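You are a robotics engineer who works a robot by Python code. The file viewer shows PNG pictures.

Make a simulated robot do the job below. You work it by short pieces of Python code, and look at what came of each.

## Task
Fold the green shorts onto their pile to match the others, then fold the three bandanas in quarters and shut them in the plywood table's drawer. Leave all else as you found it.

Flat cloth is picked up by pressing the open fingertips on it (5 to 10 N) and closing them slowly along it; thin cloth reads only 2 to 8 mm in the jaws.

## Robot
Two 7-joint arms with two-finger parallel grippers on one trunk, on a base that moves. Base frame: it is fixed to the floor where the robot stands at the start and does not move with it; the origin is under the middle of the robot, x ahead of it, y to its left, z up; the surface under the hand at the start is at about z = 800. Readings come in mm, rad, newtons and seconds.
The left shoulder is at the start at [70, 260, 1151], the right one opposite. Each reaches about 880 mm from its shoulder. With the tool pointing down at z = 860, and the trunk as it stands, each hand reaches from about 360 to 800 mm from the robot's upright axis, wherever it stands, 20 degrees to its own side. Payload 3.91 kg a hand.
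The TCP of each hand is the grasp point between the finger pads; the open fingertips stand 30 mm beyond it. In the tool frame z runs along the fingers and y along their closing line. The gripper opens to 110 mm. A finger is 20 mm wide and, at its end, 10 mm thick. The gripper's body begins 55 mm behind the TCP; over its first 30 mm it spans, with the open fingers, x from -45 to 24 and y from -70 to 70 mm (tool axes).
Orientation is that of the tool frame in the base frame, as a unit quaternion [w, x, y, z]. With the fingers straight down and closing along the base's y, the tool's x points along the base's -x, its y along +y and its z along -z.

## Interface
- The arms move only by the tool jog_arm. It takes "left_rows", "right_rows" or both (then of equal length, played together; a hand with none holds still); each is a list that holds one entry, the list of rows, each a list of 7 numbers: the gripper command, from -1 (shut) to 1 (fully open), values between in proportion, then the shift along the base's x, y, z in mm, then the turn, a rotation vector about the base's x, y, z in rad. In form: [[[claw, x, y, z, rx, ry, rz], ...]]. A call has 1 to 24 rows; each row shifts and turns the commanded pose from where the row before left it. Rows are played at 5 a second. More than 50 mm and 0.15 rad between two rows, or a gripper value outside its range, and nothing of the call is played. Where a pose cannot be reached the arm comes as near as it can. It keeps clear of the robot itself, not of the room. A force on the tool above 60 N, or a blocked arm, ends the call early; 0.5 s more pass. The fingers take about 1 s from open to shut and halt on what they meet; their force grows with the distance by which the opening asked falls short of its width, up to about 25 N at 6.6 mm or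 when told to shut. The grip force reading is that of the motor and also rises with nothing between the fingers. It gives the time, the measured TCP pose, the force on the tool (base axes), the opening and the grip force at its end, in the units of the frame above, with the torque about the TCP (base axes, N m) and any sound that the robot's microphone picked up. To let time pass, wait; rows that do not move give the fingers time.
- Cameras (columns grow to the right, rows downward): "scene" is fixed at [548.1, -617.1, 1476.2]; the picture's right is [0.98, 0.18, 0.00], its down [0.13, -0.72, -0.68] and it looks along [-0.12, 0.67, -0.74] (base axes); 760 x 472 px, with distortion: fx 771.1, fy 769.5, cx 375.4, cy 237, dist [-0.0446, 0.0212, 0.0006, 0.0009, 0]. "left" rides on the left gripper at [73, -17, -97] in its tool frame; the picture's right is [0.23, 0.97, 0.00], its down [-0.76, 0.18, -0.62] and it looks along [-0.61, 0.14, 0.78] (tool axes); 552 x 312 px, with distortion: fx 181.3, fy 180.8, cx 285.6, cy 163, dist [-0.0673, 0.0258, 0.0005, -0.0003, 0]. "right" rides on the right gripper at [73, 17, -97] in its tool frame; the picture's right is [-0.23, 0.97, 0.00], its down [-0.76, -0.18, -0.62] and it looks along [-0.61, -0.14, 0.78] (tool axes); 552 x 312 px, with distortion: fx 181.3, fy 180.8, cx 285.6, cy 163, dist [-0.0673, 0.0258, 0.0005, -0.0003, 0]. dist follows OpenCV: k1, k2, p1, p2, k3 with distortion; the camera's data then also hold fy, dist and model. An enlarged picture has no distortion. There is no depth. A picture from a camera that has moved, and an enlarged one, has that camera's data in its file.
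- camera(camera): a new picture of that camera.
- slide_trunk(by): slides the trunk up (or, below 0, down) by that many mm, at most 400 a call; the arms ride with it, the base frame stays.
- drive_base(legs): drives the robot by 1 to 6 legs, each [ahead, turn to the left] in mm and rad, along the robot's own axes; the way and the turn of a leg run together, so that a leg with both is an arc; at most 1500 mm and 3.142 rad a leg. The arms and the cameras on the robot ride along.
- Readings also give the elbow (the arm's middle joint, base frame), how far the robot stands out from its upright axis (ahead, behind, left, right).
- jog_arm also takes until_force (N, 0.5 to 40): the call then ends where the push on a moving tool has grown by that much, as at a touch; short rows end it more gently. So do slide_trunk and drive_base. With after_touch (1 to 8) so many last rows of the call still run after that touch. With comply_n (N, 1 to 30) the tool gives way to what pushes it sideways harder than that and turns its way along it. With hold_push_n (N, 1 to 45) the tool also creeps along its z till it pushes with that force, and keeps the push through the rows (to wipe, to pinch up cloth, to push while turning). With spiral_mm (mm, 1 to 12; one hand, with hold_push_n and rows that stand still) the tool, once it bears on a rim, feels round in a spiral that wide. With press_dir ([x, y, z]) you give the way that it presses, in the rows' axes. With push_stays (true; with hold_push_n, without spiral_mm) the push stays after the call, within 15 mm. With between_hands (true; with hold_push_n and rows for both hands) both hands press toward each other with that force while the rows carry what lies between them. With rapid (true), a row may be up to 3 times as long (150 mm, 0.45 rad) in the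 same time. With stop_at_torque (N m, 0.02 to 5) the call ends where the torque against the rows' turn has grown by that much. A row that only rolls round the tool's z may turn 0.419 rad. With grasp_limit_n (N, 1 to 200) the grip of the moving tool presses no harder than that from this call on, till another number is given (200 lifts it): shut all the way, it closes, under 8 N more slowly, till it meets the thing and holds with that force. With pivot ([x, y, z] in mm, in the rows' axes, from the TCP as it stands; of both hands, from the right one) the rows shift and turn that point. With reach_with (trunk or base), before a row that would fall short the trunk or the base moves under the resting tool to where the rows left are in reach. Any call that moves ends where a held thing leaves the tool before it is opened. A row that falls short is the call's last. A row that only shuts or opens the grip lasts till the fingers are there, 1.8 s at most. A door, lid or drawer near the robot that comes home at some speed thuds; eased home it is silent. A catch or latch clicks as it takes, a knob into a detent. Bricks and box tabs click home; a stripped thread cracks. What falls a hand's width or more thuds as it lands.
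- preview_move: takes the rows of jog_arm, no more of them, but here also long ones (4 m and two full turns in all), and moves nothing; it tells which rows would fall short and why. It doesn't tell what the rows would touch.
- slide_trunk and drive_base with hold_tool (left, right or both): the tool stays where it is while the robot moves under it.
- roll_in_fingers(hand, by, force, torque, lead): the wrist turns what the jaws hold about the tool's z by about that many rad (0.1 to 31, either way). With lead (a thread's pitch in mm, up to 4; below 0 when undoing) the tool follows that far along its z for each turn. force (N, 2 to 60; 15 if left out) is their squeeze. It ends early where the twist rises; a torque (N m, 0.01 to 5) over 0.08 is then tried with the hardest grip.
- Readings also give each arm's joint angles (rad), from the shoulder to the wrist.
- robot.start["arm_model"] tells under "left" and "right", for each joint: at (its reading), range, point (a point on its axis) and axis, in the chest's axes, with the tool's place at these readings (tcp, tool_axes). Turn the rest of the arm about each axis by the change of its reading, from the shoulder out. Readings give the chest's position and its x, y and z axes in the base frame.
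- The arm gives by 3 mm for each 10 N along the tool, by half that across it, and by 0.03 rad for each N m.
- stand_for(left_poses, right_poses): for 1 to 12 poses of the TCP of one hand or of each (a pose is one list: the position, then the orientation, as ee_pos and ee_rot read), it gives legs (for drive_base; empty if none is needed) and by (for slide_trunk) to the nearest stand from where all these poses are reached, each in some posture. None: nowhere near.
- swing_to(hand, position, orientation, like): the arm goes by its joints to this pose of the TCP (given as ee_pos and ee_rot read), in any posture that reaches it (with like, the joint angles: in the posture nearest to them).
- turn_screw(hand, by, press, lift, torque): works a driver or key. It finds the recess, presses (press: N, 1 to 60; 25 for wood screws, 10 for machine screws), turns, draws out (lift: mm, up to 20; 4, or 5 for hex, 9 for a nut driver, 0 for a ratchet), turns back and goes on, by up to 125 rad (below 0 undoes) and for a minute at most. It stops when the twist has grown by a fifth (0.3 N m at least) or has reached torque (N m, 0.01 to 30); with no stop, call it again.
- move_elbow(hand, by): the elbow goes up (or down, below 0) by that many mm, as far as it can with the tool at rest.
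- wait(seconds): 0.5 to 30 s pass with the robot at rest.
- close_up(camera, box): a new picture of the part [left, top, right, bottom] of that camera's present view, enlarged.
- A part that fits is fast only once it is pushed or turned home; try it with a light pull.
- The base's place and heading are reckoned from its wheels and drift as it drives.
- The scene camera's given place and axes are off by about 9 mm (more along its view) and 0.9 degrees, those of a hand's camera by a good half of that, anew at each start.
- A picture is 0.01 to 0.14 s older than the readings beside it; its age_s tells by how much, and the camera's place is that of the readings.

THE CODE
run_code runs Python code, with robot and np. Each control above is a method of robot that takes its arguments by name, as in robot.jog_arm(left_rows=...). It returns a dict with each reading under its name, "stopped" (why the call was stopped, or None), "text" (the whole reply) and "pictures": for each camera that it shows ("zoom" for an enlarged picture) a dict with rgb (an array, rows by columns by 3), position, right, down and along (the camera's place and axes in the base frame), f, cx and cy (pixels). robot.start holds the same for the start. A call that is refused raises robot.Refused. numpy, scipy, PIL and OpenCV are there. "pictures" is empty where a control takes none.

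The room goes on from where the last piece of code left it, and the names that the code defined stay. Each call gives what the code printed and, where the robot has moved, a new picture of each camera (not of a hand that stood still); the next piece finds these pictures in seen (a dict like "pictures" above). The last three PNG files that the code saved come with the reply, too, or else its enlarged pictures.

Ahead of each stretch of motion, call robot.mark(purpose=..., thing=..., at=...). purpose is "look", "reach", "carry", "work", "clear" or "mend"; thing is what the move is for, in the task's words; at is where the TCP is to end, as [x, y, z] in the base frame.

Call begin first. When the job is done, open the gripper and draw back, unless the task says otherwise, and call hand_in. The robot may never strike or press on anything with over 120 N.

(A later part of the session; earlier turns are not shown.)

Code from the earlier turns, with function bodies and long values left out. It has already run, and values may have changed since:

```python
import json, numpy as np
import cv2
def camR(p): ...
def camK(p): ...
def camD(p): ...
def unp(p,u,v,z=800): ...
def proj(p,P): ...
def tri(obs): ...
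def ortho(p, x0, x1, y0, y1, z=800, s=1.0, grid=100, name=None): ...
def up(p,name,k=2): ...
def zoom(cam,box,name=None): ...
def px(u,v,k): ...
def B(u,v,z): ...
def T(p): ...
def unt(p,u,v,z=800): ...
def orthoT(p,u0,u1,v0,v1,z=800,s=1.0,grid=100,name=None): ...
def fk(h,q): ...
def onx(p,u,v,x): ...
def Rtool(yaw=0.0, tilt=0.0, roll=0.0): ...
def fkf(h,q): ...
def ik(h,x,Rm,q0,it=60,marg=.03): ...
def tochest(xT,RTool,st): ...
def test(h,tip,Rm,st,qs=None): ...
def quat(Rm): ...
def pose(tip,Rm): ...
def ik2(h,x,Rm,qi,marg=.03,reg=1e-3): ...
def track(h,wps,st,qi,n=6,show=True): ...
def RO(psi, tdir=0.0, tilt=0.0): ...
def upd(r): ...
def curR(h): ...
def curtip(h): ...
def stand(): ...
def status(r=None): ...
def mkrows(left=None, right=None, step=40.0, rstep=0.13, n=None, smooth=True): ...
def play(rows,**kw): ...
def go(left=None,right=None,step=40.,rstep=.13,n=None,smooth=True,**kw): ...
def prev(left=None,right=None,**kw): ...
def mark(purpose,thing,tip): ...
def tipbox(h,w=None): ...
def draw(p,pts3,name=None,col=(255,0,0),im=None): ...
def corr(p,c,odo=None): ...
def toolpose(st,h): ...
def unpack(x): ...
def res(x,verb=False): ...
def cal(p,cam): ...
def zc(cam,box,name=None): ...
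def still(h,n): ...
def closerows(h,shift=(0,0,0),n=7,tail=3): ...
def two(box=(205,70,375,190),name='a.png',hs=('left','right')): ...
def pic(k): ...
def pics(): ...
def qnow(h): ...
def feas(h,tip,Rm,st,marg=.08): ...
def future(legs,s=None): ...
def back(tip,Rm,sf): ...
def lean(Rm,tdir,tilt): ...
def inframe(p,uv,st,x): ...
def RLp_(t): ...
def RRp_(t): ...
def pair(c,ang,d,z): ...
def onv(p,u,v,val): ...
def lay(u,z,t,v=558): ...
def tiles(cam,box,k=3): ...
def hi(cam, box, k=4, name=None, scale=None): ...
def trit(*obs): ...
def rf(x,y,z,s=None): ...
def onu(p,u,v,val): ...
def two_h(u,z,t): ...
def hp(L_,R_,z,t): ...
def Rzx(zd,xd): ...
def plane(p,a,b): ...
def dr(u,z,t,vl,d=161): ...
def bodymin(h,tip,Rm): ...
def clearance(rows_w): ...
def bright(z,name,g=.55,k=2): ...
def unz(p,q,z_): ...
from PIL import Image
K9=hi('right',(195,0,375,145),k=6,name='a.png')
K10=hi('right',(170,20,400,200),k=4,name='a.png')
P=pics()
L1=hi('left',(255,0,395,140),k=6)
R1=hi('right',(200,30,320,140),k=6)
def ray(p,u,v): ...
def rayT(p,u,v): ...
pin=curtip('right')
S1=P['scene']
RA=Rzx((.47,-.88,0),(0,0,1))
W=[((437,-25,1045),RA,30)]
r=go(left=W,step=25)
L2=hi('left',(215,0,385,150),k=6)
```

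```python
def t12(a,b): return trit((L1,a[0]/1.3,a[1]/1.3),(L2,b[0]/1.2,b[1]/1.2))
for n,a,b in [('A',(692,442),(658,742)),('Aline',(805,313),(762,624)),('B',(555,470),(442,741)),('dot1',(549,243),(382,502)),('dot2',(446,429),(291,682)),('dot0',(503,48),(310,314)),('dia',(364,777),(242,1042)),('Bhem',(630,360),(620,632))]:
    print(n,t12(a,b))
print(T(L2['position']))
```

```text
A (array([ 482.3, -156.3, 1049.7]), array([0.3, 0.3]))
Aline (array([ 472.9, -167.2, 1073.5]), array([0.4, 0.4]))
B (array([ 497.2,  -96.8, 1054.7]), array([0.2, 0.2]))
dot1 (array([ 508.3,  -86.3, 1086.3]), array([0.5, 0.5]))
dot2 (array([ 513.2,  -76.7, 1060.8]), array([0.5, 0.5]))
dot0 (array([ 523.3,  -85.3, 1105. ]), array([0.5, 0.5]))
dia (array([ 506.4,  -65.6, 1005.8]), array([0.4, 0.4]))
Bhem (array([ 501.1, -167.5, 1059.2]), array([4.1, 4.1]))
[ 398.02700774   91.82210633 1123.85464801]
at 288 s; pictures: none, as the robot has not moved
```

```python
def edge3(pa,la,pb,qb):
    # points of view b laid on the plane through line la of view a
    o,d1=rayT(pa,*la[0]); _,d2=rayT(pa,*la[1]); n=np.cross(d1,d2); out=[]
    for q in qb:
        ob,db=rayT(pb,*q); out.append((ob+db*((o-ob)@n)/(db@n)).round(1))
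    return out
s1=lambda q:(q[0]/1.3,q[1]/1.3); s2=lambda q:(q[0]/1.2,q[1]/1.2)
print('A edge',edge3(L1,[s1((692,442)),s1((719,313))],L2,[s2(q) for q in[(658,742),(665,660),(672,570)]]))
print('A edge up',edge3(L1,[s1((750,185)),s1((785,0))],L2,[s2(q) for q in[(686,400),(687,250),(690,100)]]))
print('A line',edge3(L1,[s1((805,313)),s1((838,215))],L2,[s2(q) for q in[(765,620),(786,500)]]))
print('A hem',edge3(L1,[s1((692,442)),s1((805,393))],L2,[s2(q) for q in[(720,730),(780,712)]]))
al=np.radians(10); dA=np.array([np.sin(al),-np.cos(al),0]); lA=np.array([np.cos(al),np.sin(al),0])
for nm,p,sf,qs in[('L1',L1,s1,[(808,390),(850,270),(632,355)]),('L2',L2,s2,[(805,685),(835,585),(622,630)])]:
    for q in qs:
        o,d=rayT(p,*sf(q)); print(nm,q,[(o+d*(v-o[1])/d[1]).round(0) for v in(-165,-185)])
```

```text
A edge [array([ 482.5, -156.8, 1049.8]), array([ 485.9, -157.2, 1064.1]), array([ 489.4, -157.1, 1078.9])]
A edge up [array([ 495.1, -156.1, 1104.5]), array([ 499.5, -150.7, 1124.2]), array([ 503.6, -147.2, 1141.5])]
A line [array([ 473.4, -169.8, 1074.3]), array([ 475.7, -166.7, 1094.3])]
A hem [array([ 475.7, -172. , 1052.1]), array([ 467.9, -182.8, 1056.8])]
L1 (808, 390) [array([ 466., -165., 1063.]), array([ 467., -185., 1058.])]
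L1 (850, 270) [array([ 469., -165., 1082.]), array([ 469., -185., 1078.])]
L1 (632, 355) [array([ 501., -165., 1057.]), array([ 504., -185., 1051.])]
L2 (805, 685) [array([ 461., -165., 1067.]), array([ 465., -185., 1063.])]
L2 (835, 585) [array([ 462., -165., 1085.]), array([ 467., -185., 1082.])]
L2 (622, 630) [array([ 499., -165., 1064.]), array([ 507., -185., 1060.])]
at 288 s; pictures: none, as the robot has not moved
```

```python
RA=Rzx(dA,(0,0,1))
W=[((456,-80,1066),Rzx((.25,-.97,0),(0,0,1)),40),((468.5,-138,1068),RA,40)]
prev(left=W)
r=go(left=W,step=22); status(r)
L3=hi('left',(215,30,385,180),k=6); bright(L3,'a.png',.65,1.2)
```

```text
4 rows: every row is in reach
left tip [ 468.3 -138.  1067.8] dir [ 0.17 -0.98  0.  ] cam side [0. 0. 1.] w 40.1 gf 0.0 F [ 0.2  0.6 -1.8] q [ 0.98  0.67 -1.92  1.78  0.44  0.32 -2.19]
right tip [ 509.2 -159.5 1375.6] dir [ 0.25 -0.   -0.97] cam side [0.48 0.87 0.12] w 2.3 gf 24.9 F [ 0.2  0.2 -0.2] q [ 2.42  0.03 -1.87  1.69 -1.22  0.56 -0.97]
stand [ 8.100e+00 -1.372e+02 -8.000e-01  1.400e+03] t 290.2
  > left joints allow a turn about the tool's z of: [0.873, -5.585]
at 290 s; pictures: scene, left, a.png
```

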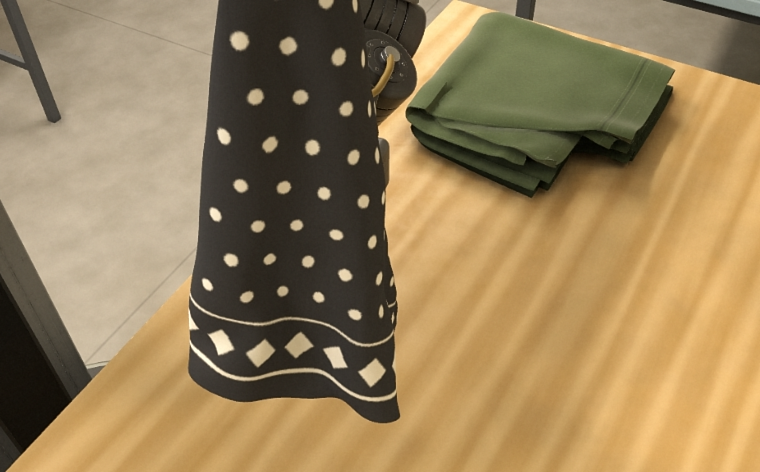

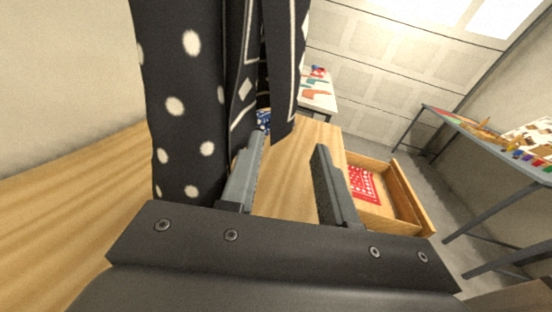

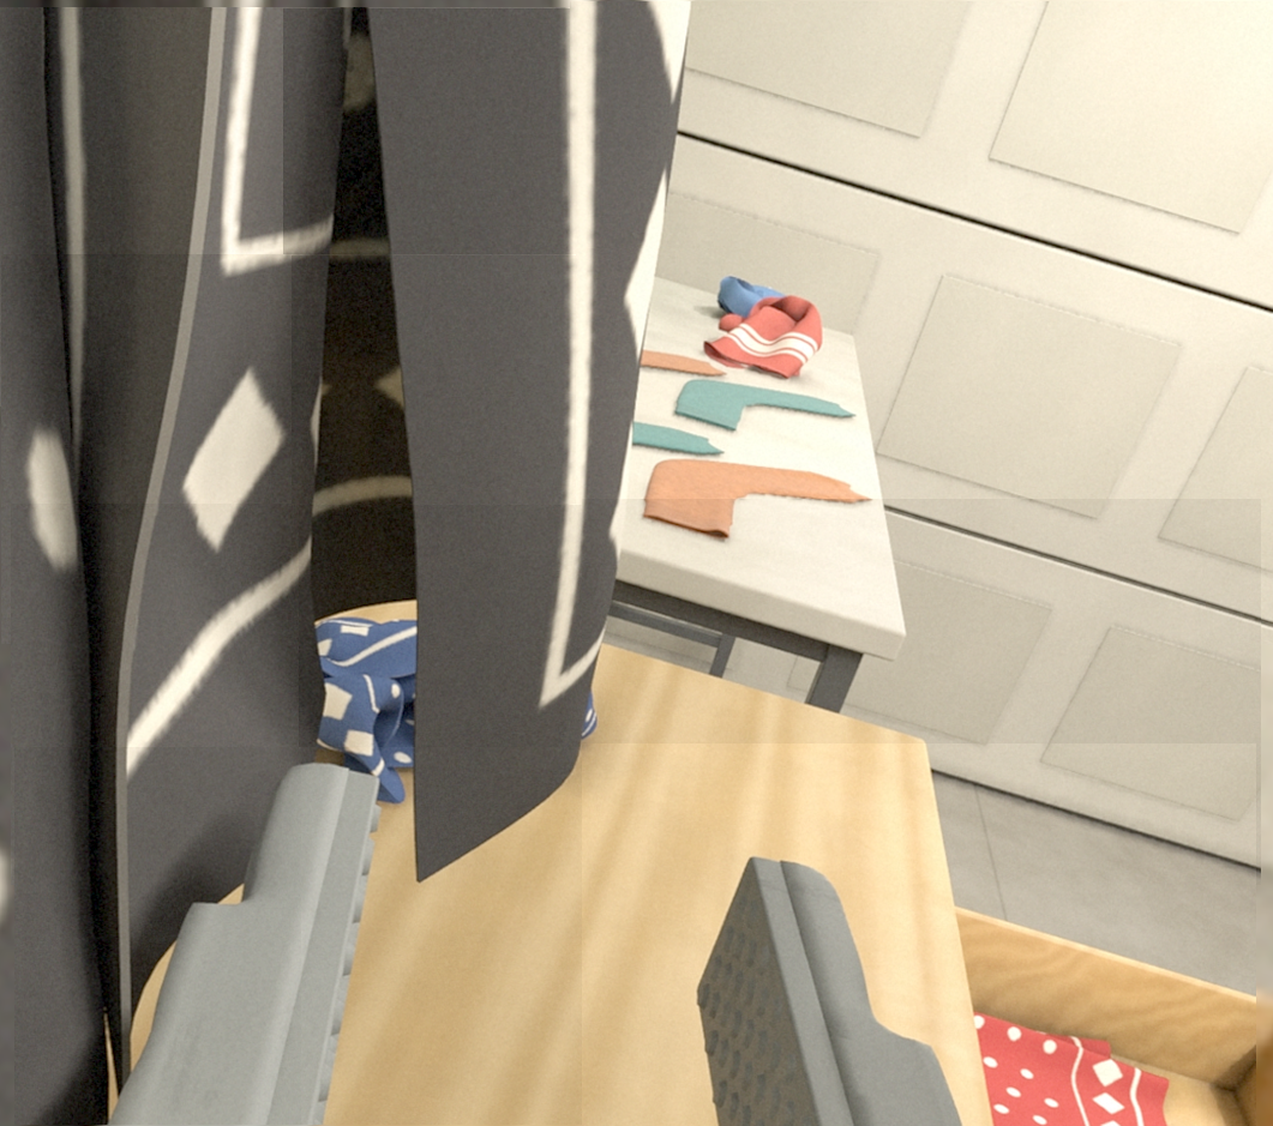

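```python
print(trit((L2,658/1.2,742/1.2),(L3,419/1.2,882/1.2)),trit((L2,762/1.2,624/1.2),(L3,541/1.2,707/1.2)))
tp=np.array([468.5,-138,1068])+dA*51+lA*1.0
print(tp)
r=go(left=[(tp,RA,40)],step=14); status(r)
L4=hi('left',(215,60,385,210),k=6); bright(L4,'a.png',.65,1.2)
```

```text
(array([ 485.2, -164.4, 1047.4]), array([0.2, 0.2])) (array([ 475.8, -176.3, 1072. ]), array([0.3, 0.3]))
[ 478.34086481 -188.05154723 1068.        ]
left tip [ 478.3 -188.  1068. ] dir [ 0.17 -0.98  0.  ] cam side [0. 0. 1.] w 40.1 gf 0.2 F [ 0.2  0.7 -1.9] q [ 0.98  0.55 -1.89  1.72  0.41  0.26 -2.18]
right tip [ 509.3 -159.5 1375.6] dir [ 0.25 -0.   -0.97] cam side [0.48 0.87 0.12] w 2.3 gf 25.6 F [-0.1  0.2 -0.2] q [ 2.42  0.03 -1.87  1.69 -1.22  0.56 -0.97]
stand [ 8.100e+00 -1.372e+02 -8.000e-01  1.400e+03] t 291.7
  > left joints allow a turn about the tool's z of: [0.873, -5.585]
at 293 s; pictures: scene, left, a.png
```

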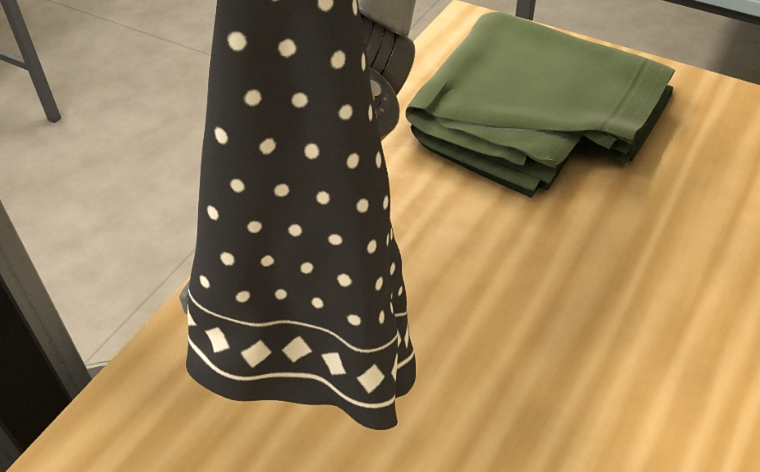

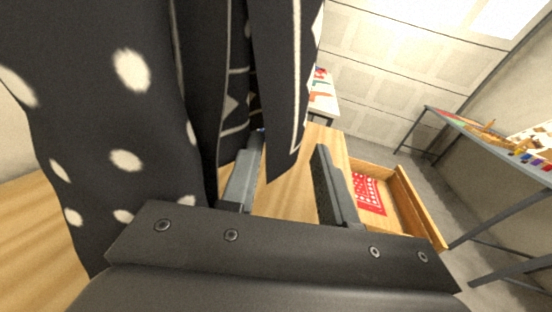

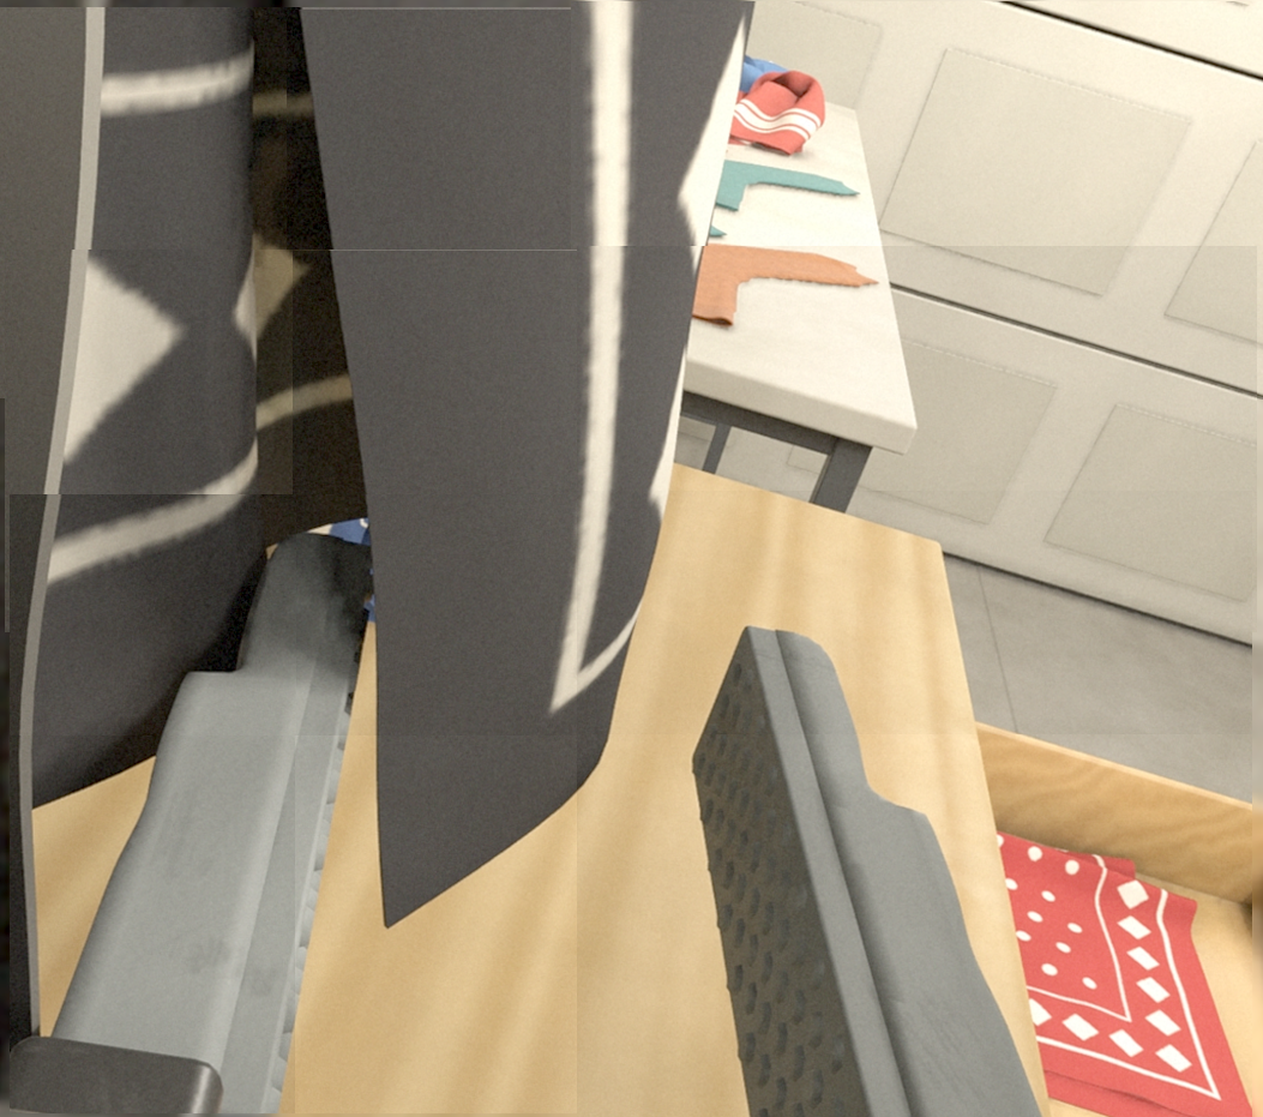

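```python
for n,q,z in[('tip',(388,928),1048),('line',(553,712),1072.5)]:
    X=unt(L4,q[0]/1.2,q[1]/1.2,z); print(n,X.round(1),'depth',((curtip('left')-X)@dA).round(1),'lat',((X-curtip('left'))@lA).round(1))
```

```text
tip [ 485.4 -161.4 1048. ] depth 24.9 lat 11.7
line [ 475.5 -172.5 1072.5] depth 15.7 lat -0.0
at 293 s; pictures: none, as the robot has not moved
```

```python
r=play({'left':closerows('left',dA*4+lA*3,n=4,tail=3)}); status(r)
L5=hi('left',(215,60,385,210),k=6); bright(L5,'a.png',.65,1.0)
```

```text
left tip [ 482.  -191.1 1068.2] dir [ 0.18 -0.98  0.  ] cam side [-0.  0.  1.] w 1.9 gf 25.2 F [-0.1  0.5 -1.6] q [ 0.98  0.54 -1.88  1.71  0.41  0.26 -2.17]
right tip [ 509.3 -159.6 1375.5] dir [ 0.25 -0.   -0.97] cam side [0.48 0.87 0.12] w 2.3 gf 25.1 F [-0.   0.1 -0.2] q [ 2.42  0.03 -1.87  1.69 -1.22  0.56 -0.97]
stand [ 8.100e+00 -1.372e+02 -8.000e-01  1.400e+03] t 294.2
  > left joints allow a turn about the tool's z of: [1.047, -5.585]
at 294 s; pictures: scene, left, a.png
```

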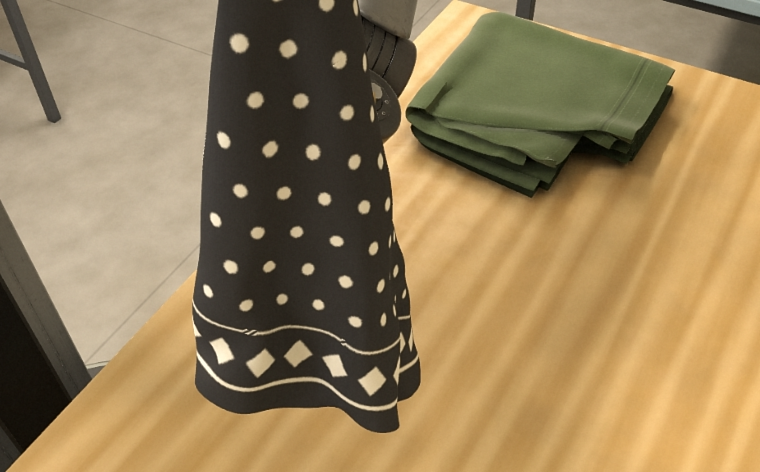

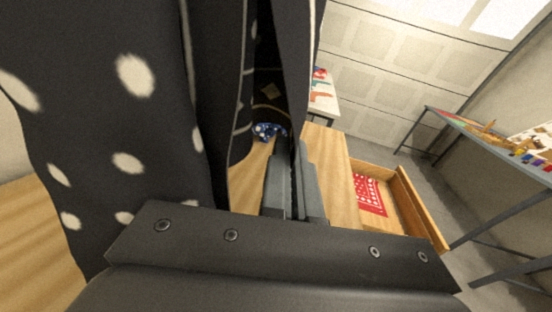

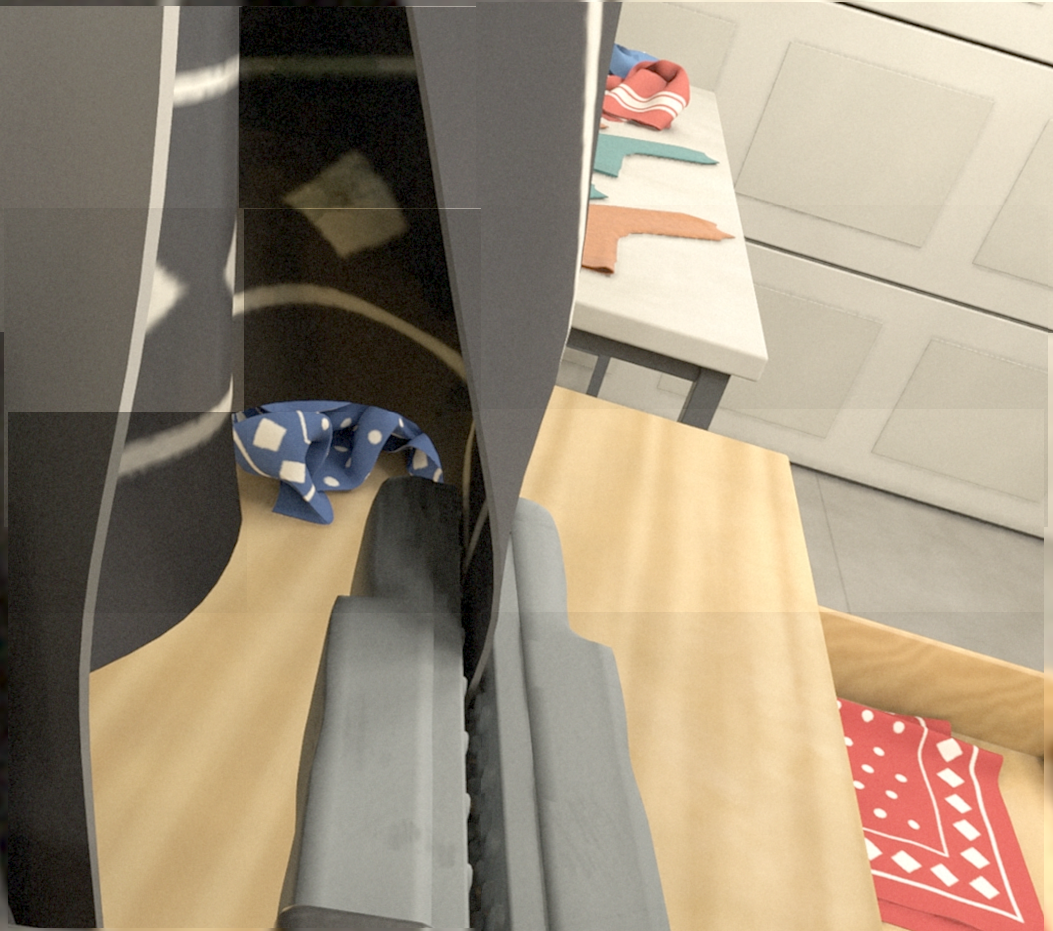

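```python
Wl=[((452,-115,1120),Rzx((.2,-.9,-.38),(0,-.38,.92)),0),((460,-5,1205),Rzx((.25,-.5,-.83),(0,-.85,.5)),0),((470,58,1280),RO(90,0,15),0)]
Wr=[((500,-180,1370),RO(250,0,15),0),((485,-215,1335),RO(260,0,15),0),((470,-242,1280),RO(270,0,15),0)]
prev(left=Wl,right=Wr)
mark('work','black bandana',(470,58,1280))
r=go(left=Wl,right=Wr,step=26); status(r)
P=pics()
Image.fromarray(P['scene']['rgb']).resize((1520,944),Image.LANCZOS).save('s.png')
L6=hi('left',(170,0,400,190),k=4); bright(L6,'a.png',.65,1.2)
R6=hi('right',(170,0,400,190),k=4); bright(R6,'b.png',.65,1.2)
```

```text
13 rows: every row is in reach
left tip [ 469.7   56.8 1280.4] dir [ 0.26  0.   -0.97] cam side [-0. -1. -0.] w 1.9 gf 24.7 F [-0.  -0.8 -0.5] q [ 2.42  0.48 -2.1   2.28 -1.07  0.26 -1.41]
right tip [ 469.7 -243.9 1280.6] dir [ 0.26  0.   -0.97] cam side [0.01 1.   0.  ] w 2.3 gf 24.8 F [ 0.1  0.3 -0.4] q [ 2.33  0.24 -1.93  2.15 -1.12  0.28 -1.26]
stand [ 8.1000e+00 -1.3720e+02 -8.0000e-01  1.3993e+03] t 298.2
  > left joints allow a turn about the tool's z of: [1.571, -4.363]
  > right joints allow a turn about the tool's z of: [4.189, -1.745]
at 300 s; pictures: scene, right, left, s.png, a.png, b.png
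```

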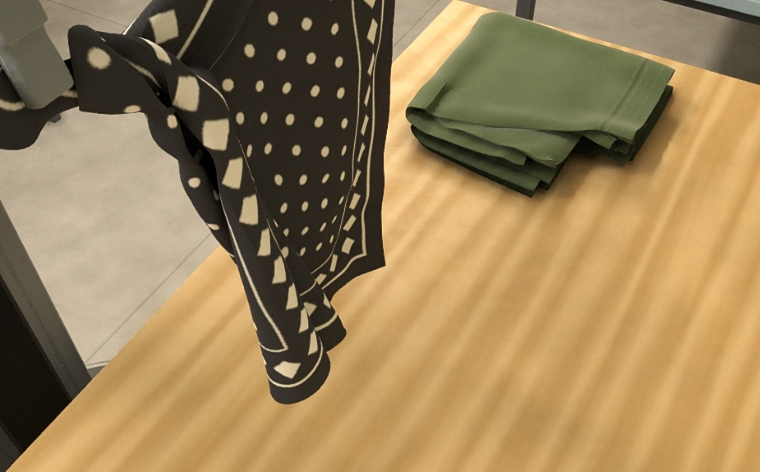

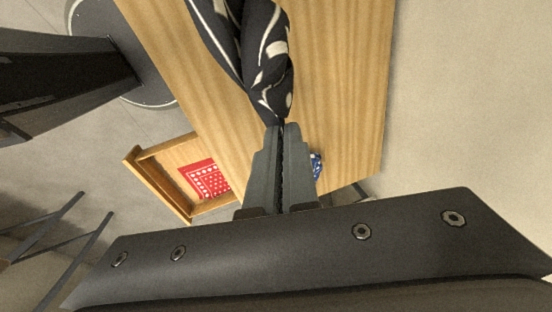

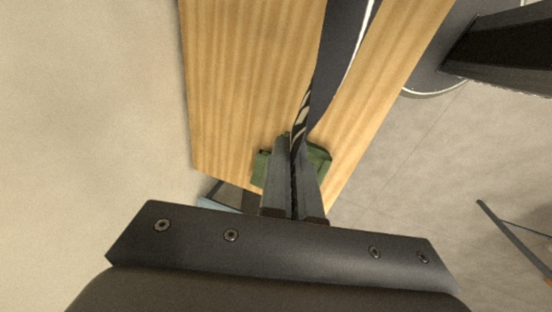

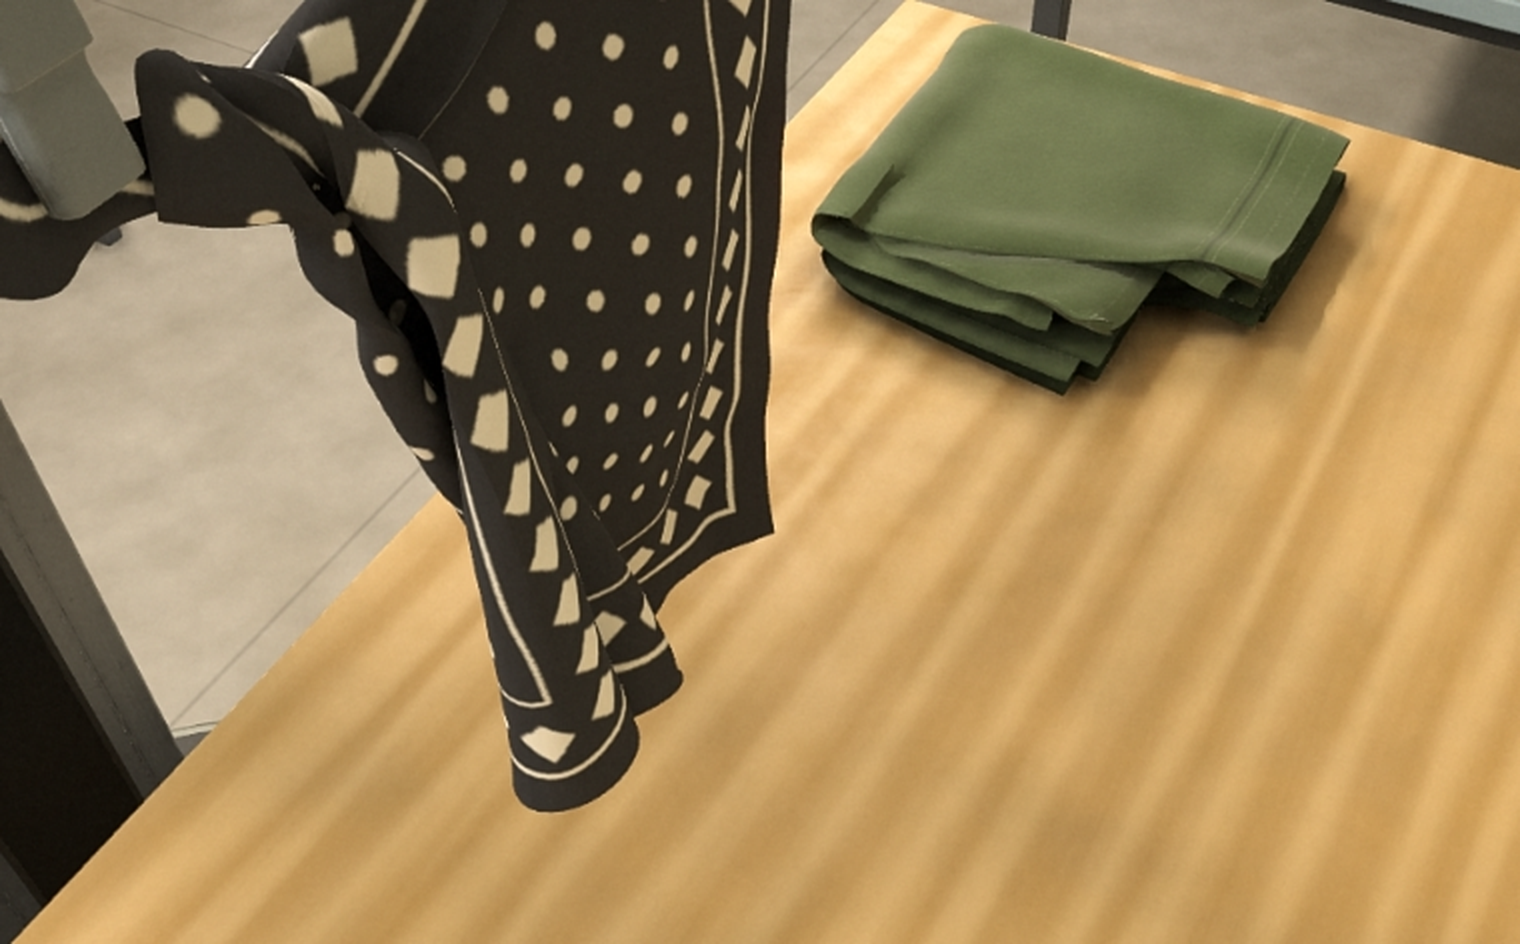

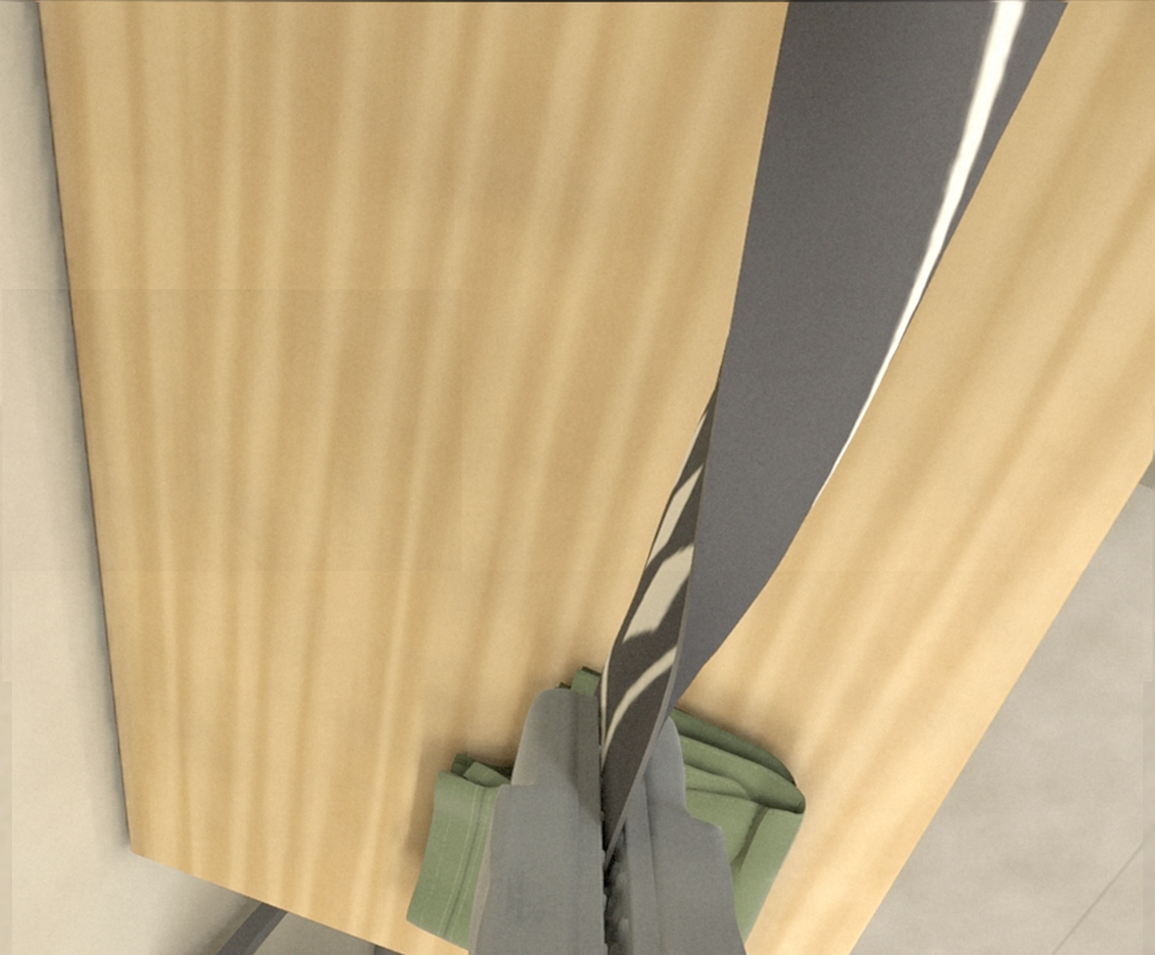

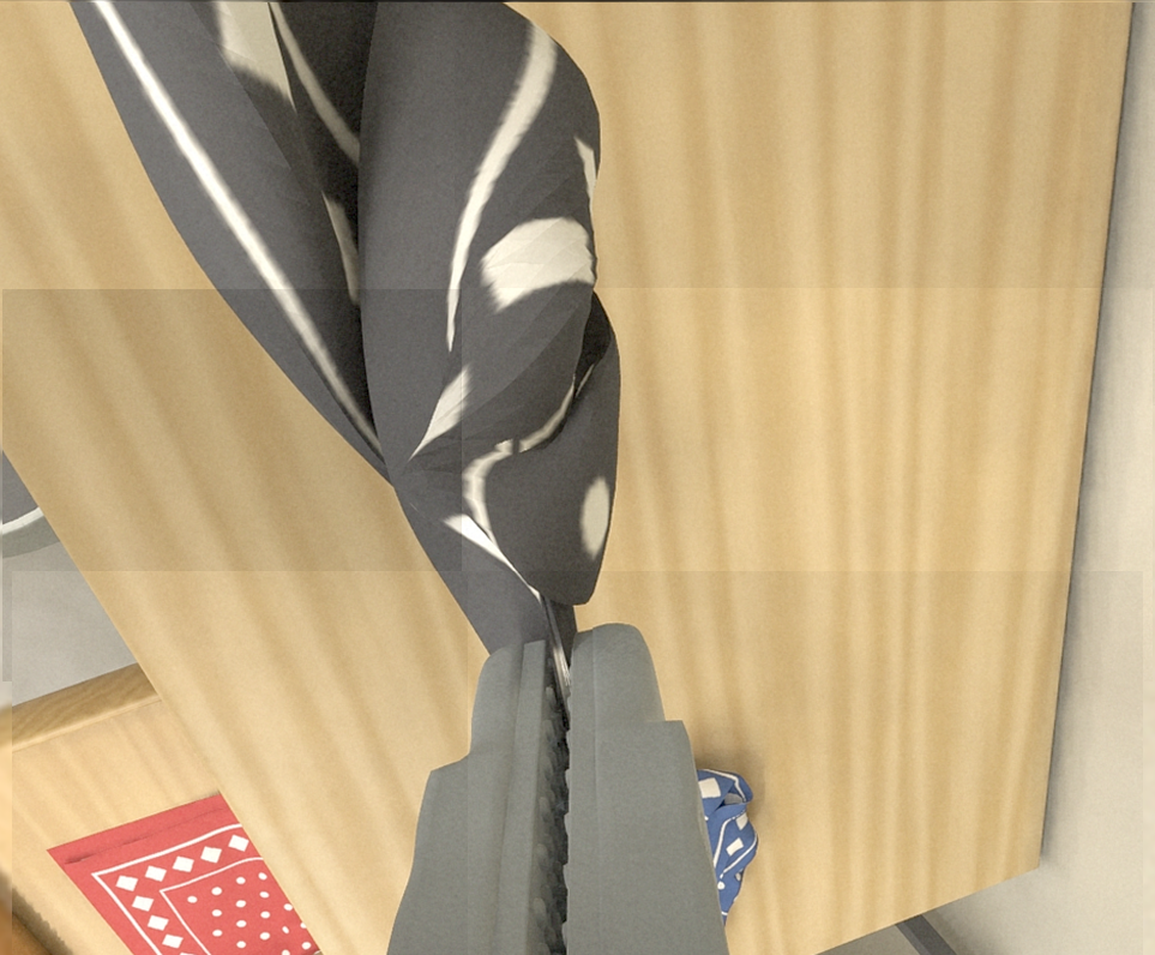

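```python
RB=Rzx((.3,.95,0),(0,0,1))
Wl=[((485,15,1345),RO(90,0,13),0),((500,-55,1392),RO(90,0,12),0)]
Wr=[((478,-235,1200),Rzx((.3,.6,-.75),(0,.75,.6)),0),((487,-160,1112),RB,0)]
prev(left=Wl,right=Wr)
q,w=track('right',[(a,b) for a,b,c in Wr]+[((460,-250,1030),RB),((500,-60,1010),RB)],stand(),qnow('right'))
q,w=track('left',[(a,b) for a,b,c in Wl]+[((500,-55,1392),RO(180,0,12)),((500,-55,1392),RO(90,0,12)),((500,-55,1392),RO(10,0,12))],stand(),qnow('left'))
```

```text
13 rows: every row is in reach
right [ 478 -235 1200] err 0 worst 0 [ 1.88  0.74 -1.92  2.31 -0.64 -0.21 -1.56] elbow [ 357. -495.   81.]
right [ 487 -160 1112] err 0 worst 0 [ 1.    0.74 -1.83  1.91  0.39  0.18 -2.18] elbow [ 318. -492. -169.]
right [ 460 -250 1030] err 0 worst 0 [ 0.85  0.85 -1.88  1.73  0.5   0.48 -2.23] elbow [ 267. -526. -186.]
right [ 500  -60 1010] err 0 worst 0 [ 0.83  0.4  -1.81  1.49  0.45  0.25 -2.22] elbow [ 331. -380. -248.]
left [ 485   15 1345] err 0 worst 0 [ 2.5   0.37 -2.04  2.06 -1.1   0.49 -1.48] elbow [298. 373. 282.]
left [ 500  -55 1392] err 0 worst 0 [ 2.53  0.18 -2.    1.8  -1.13  0.65 -1.53] elbow [297. 302. 301.]
left [ 500  -55 1392] err 0 worst 0 [ 2.43  0.21 -1.85  1.78 -1.31  0.6  -0.  ] elbow [321. 311. 280.]
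left [ 500  -55 1392] err 0 worst 0 [ 2.53  0.18 -2.01  1.8  -1.12  0.65 -1.52] elbow [296. 302. 302.]
left [ 500  -55 1392] err 0 worst 0 [ 2.63  0.14 -2.17  1.83 -0.92  0.7  -2.86] elbow [271. 287. 321.]
at 300 s; pictures: scene
```

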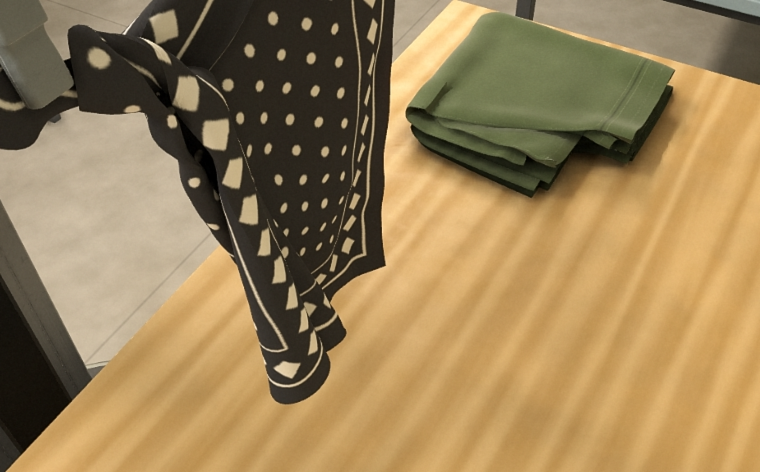

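```python
mark('mend','black bandana twisted corner',(487,-160,1112))
r=go(left=Wl,right=Wr,step=26); status(r)
r=play({'right':[[40/55-1,0,0,0,0,0,0]]})
r=go(right=[((465,-235,1060),RB,40)],step=22); status(r)
r=upd(robot.wait(seconds=1.0))
P=pics()
Image.fromarray(P['scene']['rgb']).resize((1520,944),Image.LANCZOS).save('s.png')
L7=hi('left',(200,20,380,170),k=5); bright(L7,'a.png',.65,1.2)
R7=hi('right',(190,0,380,170),k=5); bright(R7,'b.png',.65,1.2)
```

```text
left tip [ 500.9  -53.1 1391.6] dir [ 0.21  0.   -0.98] cam side [ 0. -1. -0.] w 1.9 gf 25.2 F [ 0.  -0.6 -1.4] q [ 2.53  0.19 -2.    1.81 -1.13  0.65 -1.52]
right tip [ 487.6 -157.7 1111. ] dir [ 0.3   0.95 -0.  ] cam side [-0.  0.  1.] w 2.3 gf 24.8 F [-1.  -1.5 -1. ] q [ 1.    0.74 -1.84  1.91  0.39  0.16 -2.19]
stand [ 8.1000e+00 -1.3720e+02 -8.0000e-01  1.3988e+03] t 303.7
  > left joints allow a turn about the tool's z of: [1.571, -4.538]
  > right joints allow a turn about the tool's z of: [5.411, -0.873]
left tip [ 500.9  -53.6 1391.8] dir [ 0.21  0.   -0.98] cam side [ 0. -1. -0.] w 1.9 gf 25.1 F [ 0.4 -0.5 -0.6] q [ 2.53  0.19 -2.    1.81 -1.13  0.65 -1.52]
right tip [ 464.7 -235.1 1059.6] dir [ 0.3   0.95 -0.  ] cam side [-0.  0.  1.] w 40.3 gf 0.1 F [-1.  -1.4 -1.7] q [ 0.89  0.87 -1.86  1.83  0.45  0.39 -2.24]
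stand [ 8.1000e+00 -1.3720e+02 -8.0000e-01  1.3988e+03] t 306.2
  > right joints allow a turn about the tool's z of: [5.411, -0.873]
at 310 s; pictures: scene, right, left, s.png, a.png, b.png
```

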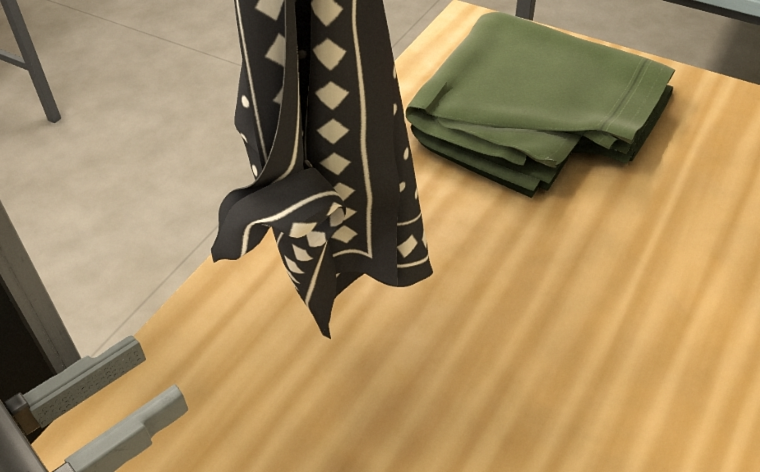

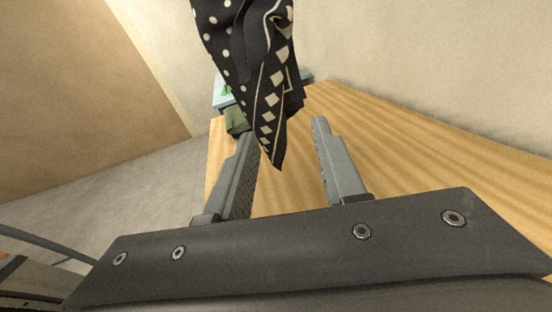

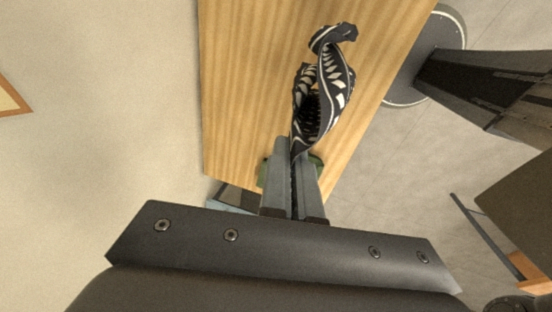

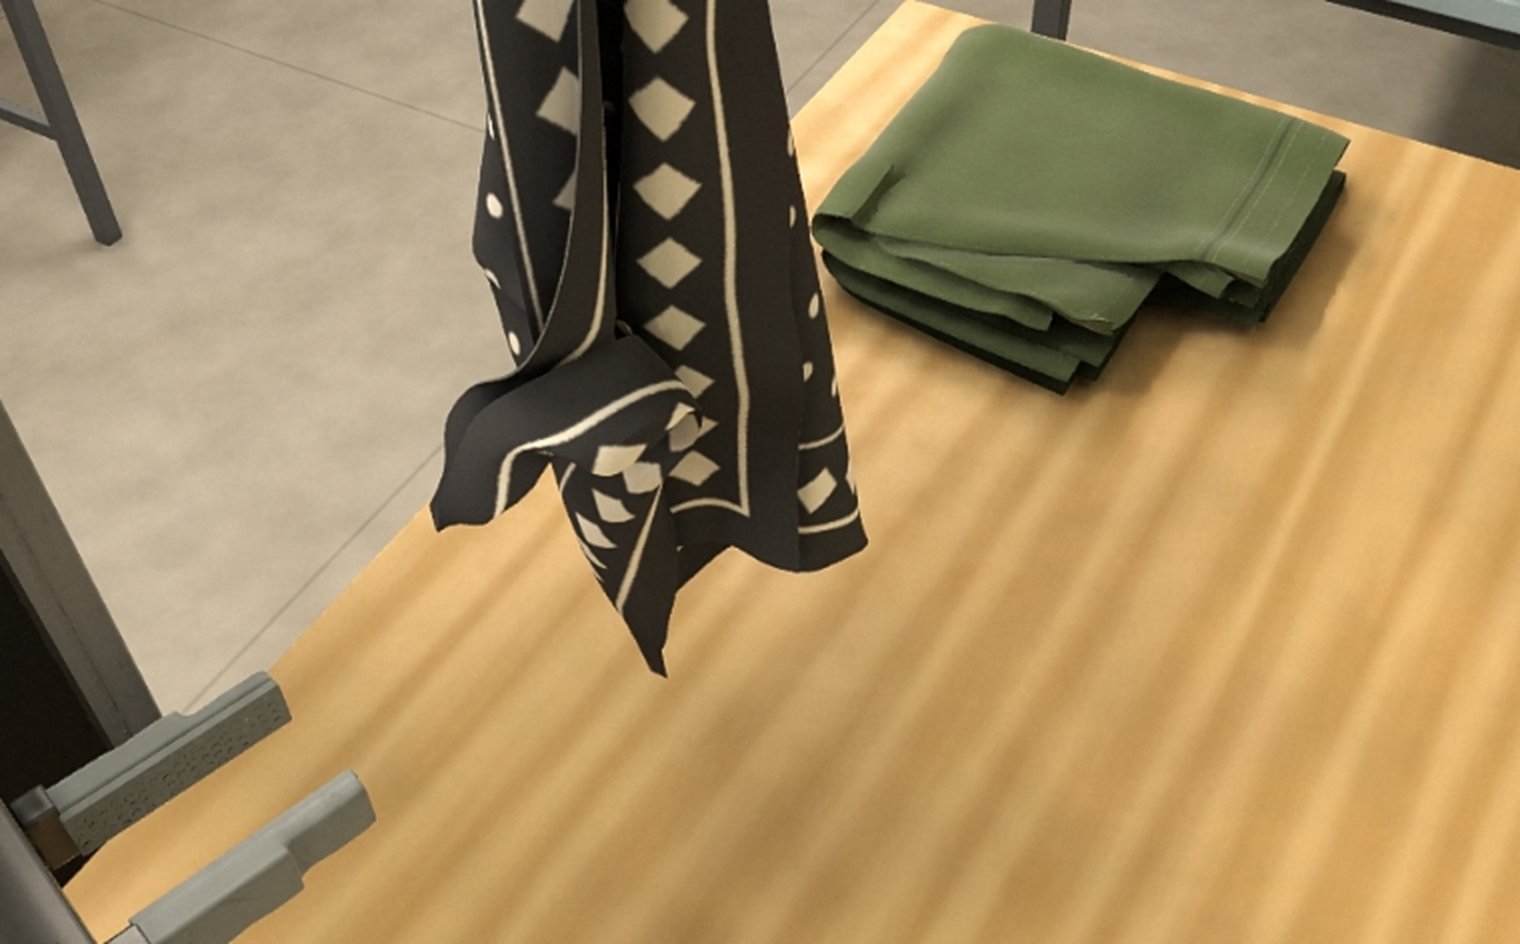

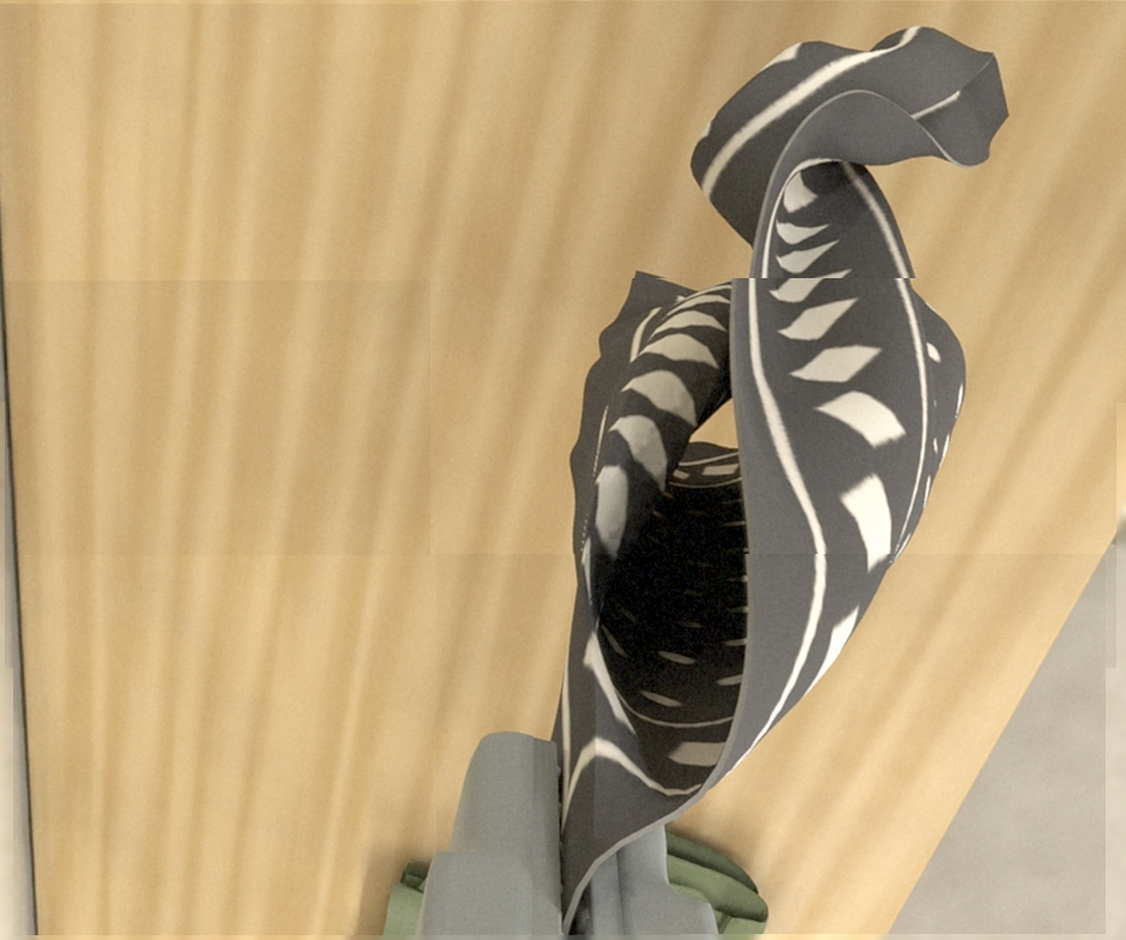

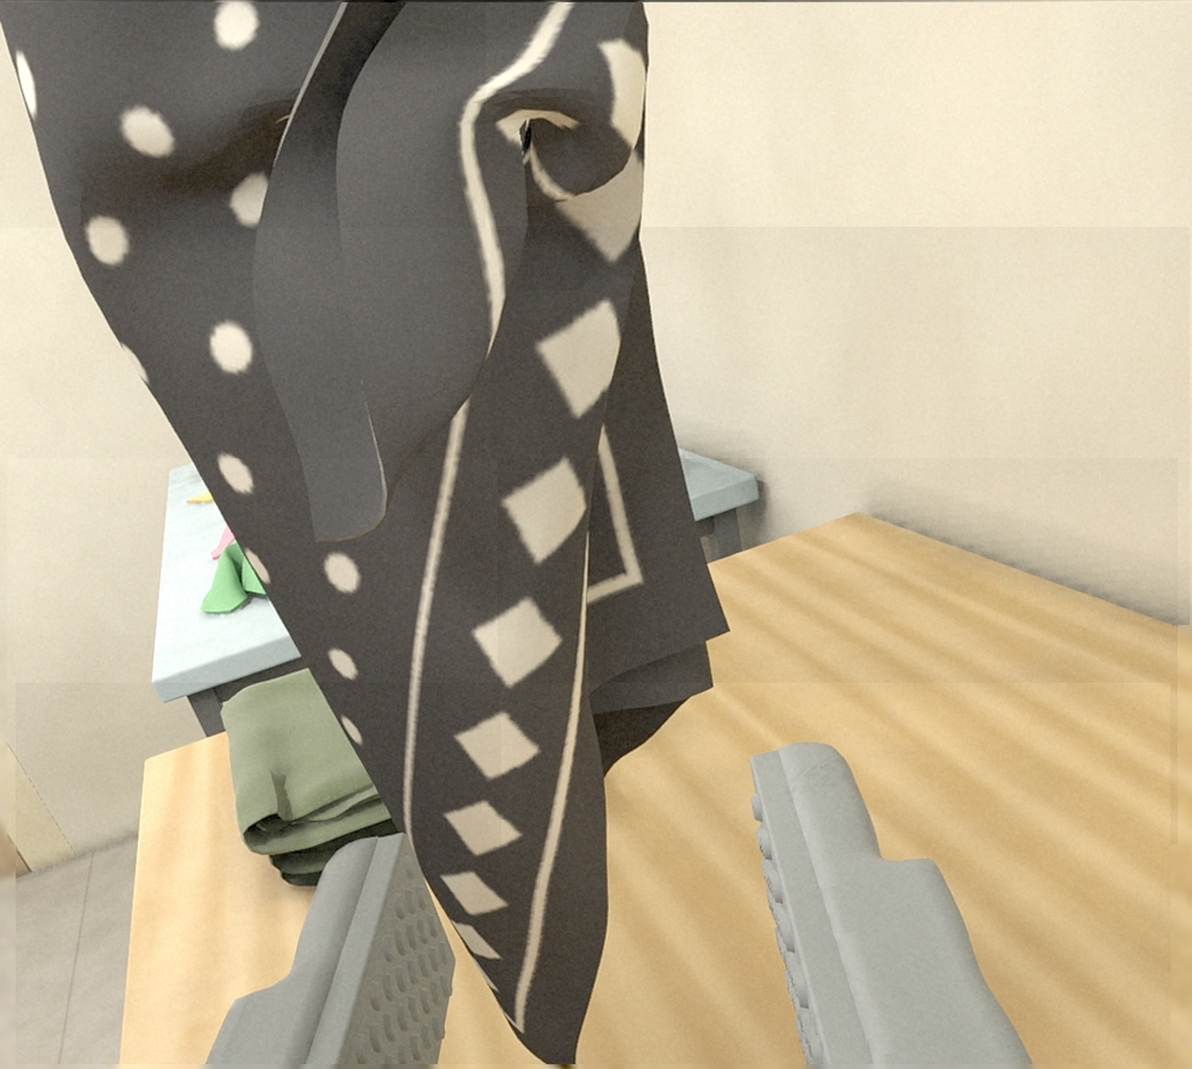

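```python
S2=hi('scene',(195,120,445,350),k=4); bright(S2,'a.png',.6,1.15)
L8=hi('left',(280,10,370,110),k=6); bright(L8,'b.png',.6,1.6)
R8=hi('right',(190,0,320,130),k=6); bright(R8,'c.png',.6,1.3)
```

```text
at 310 s; pictures: a.png, b.png, c.png
```

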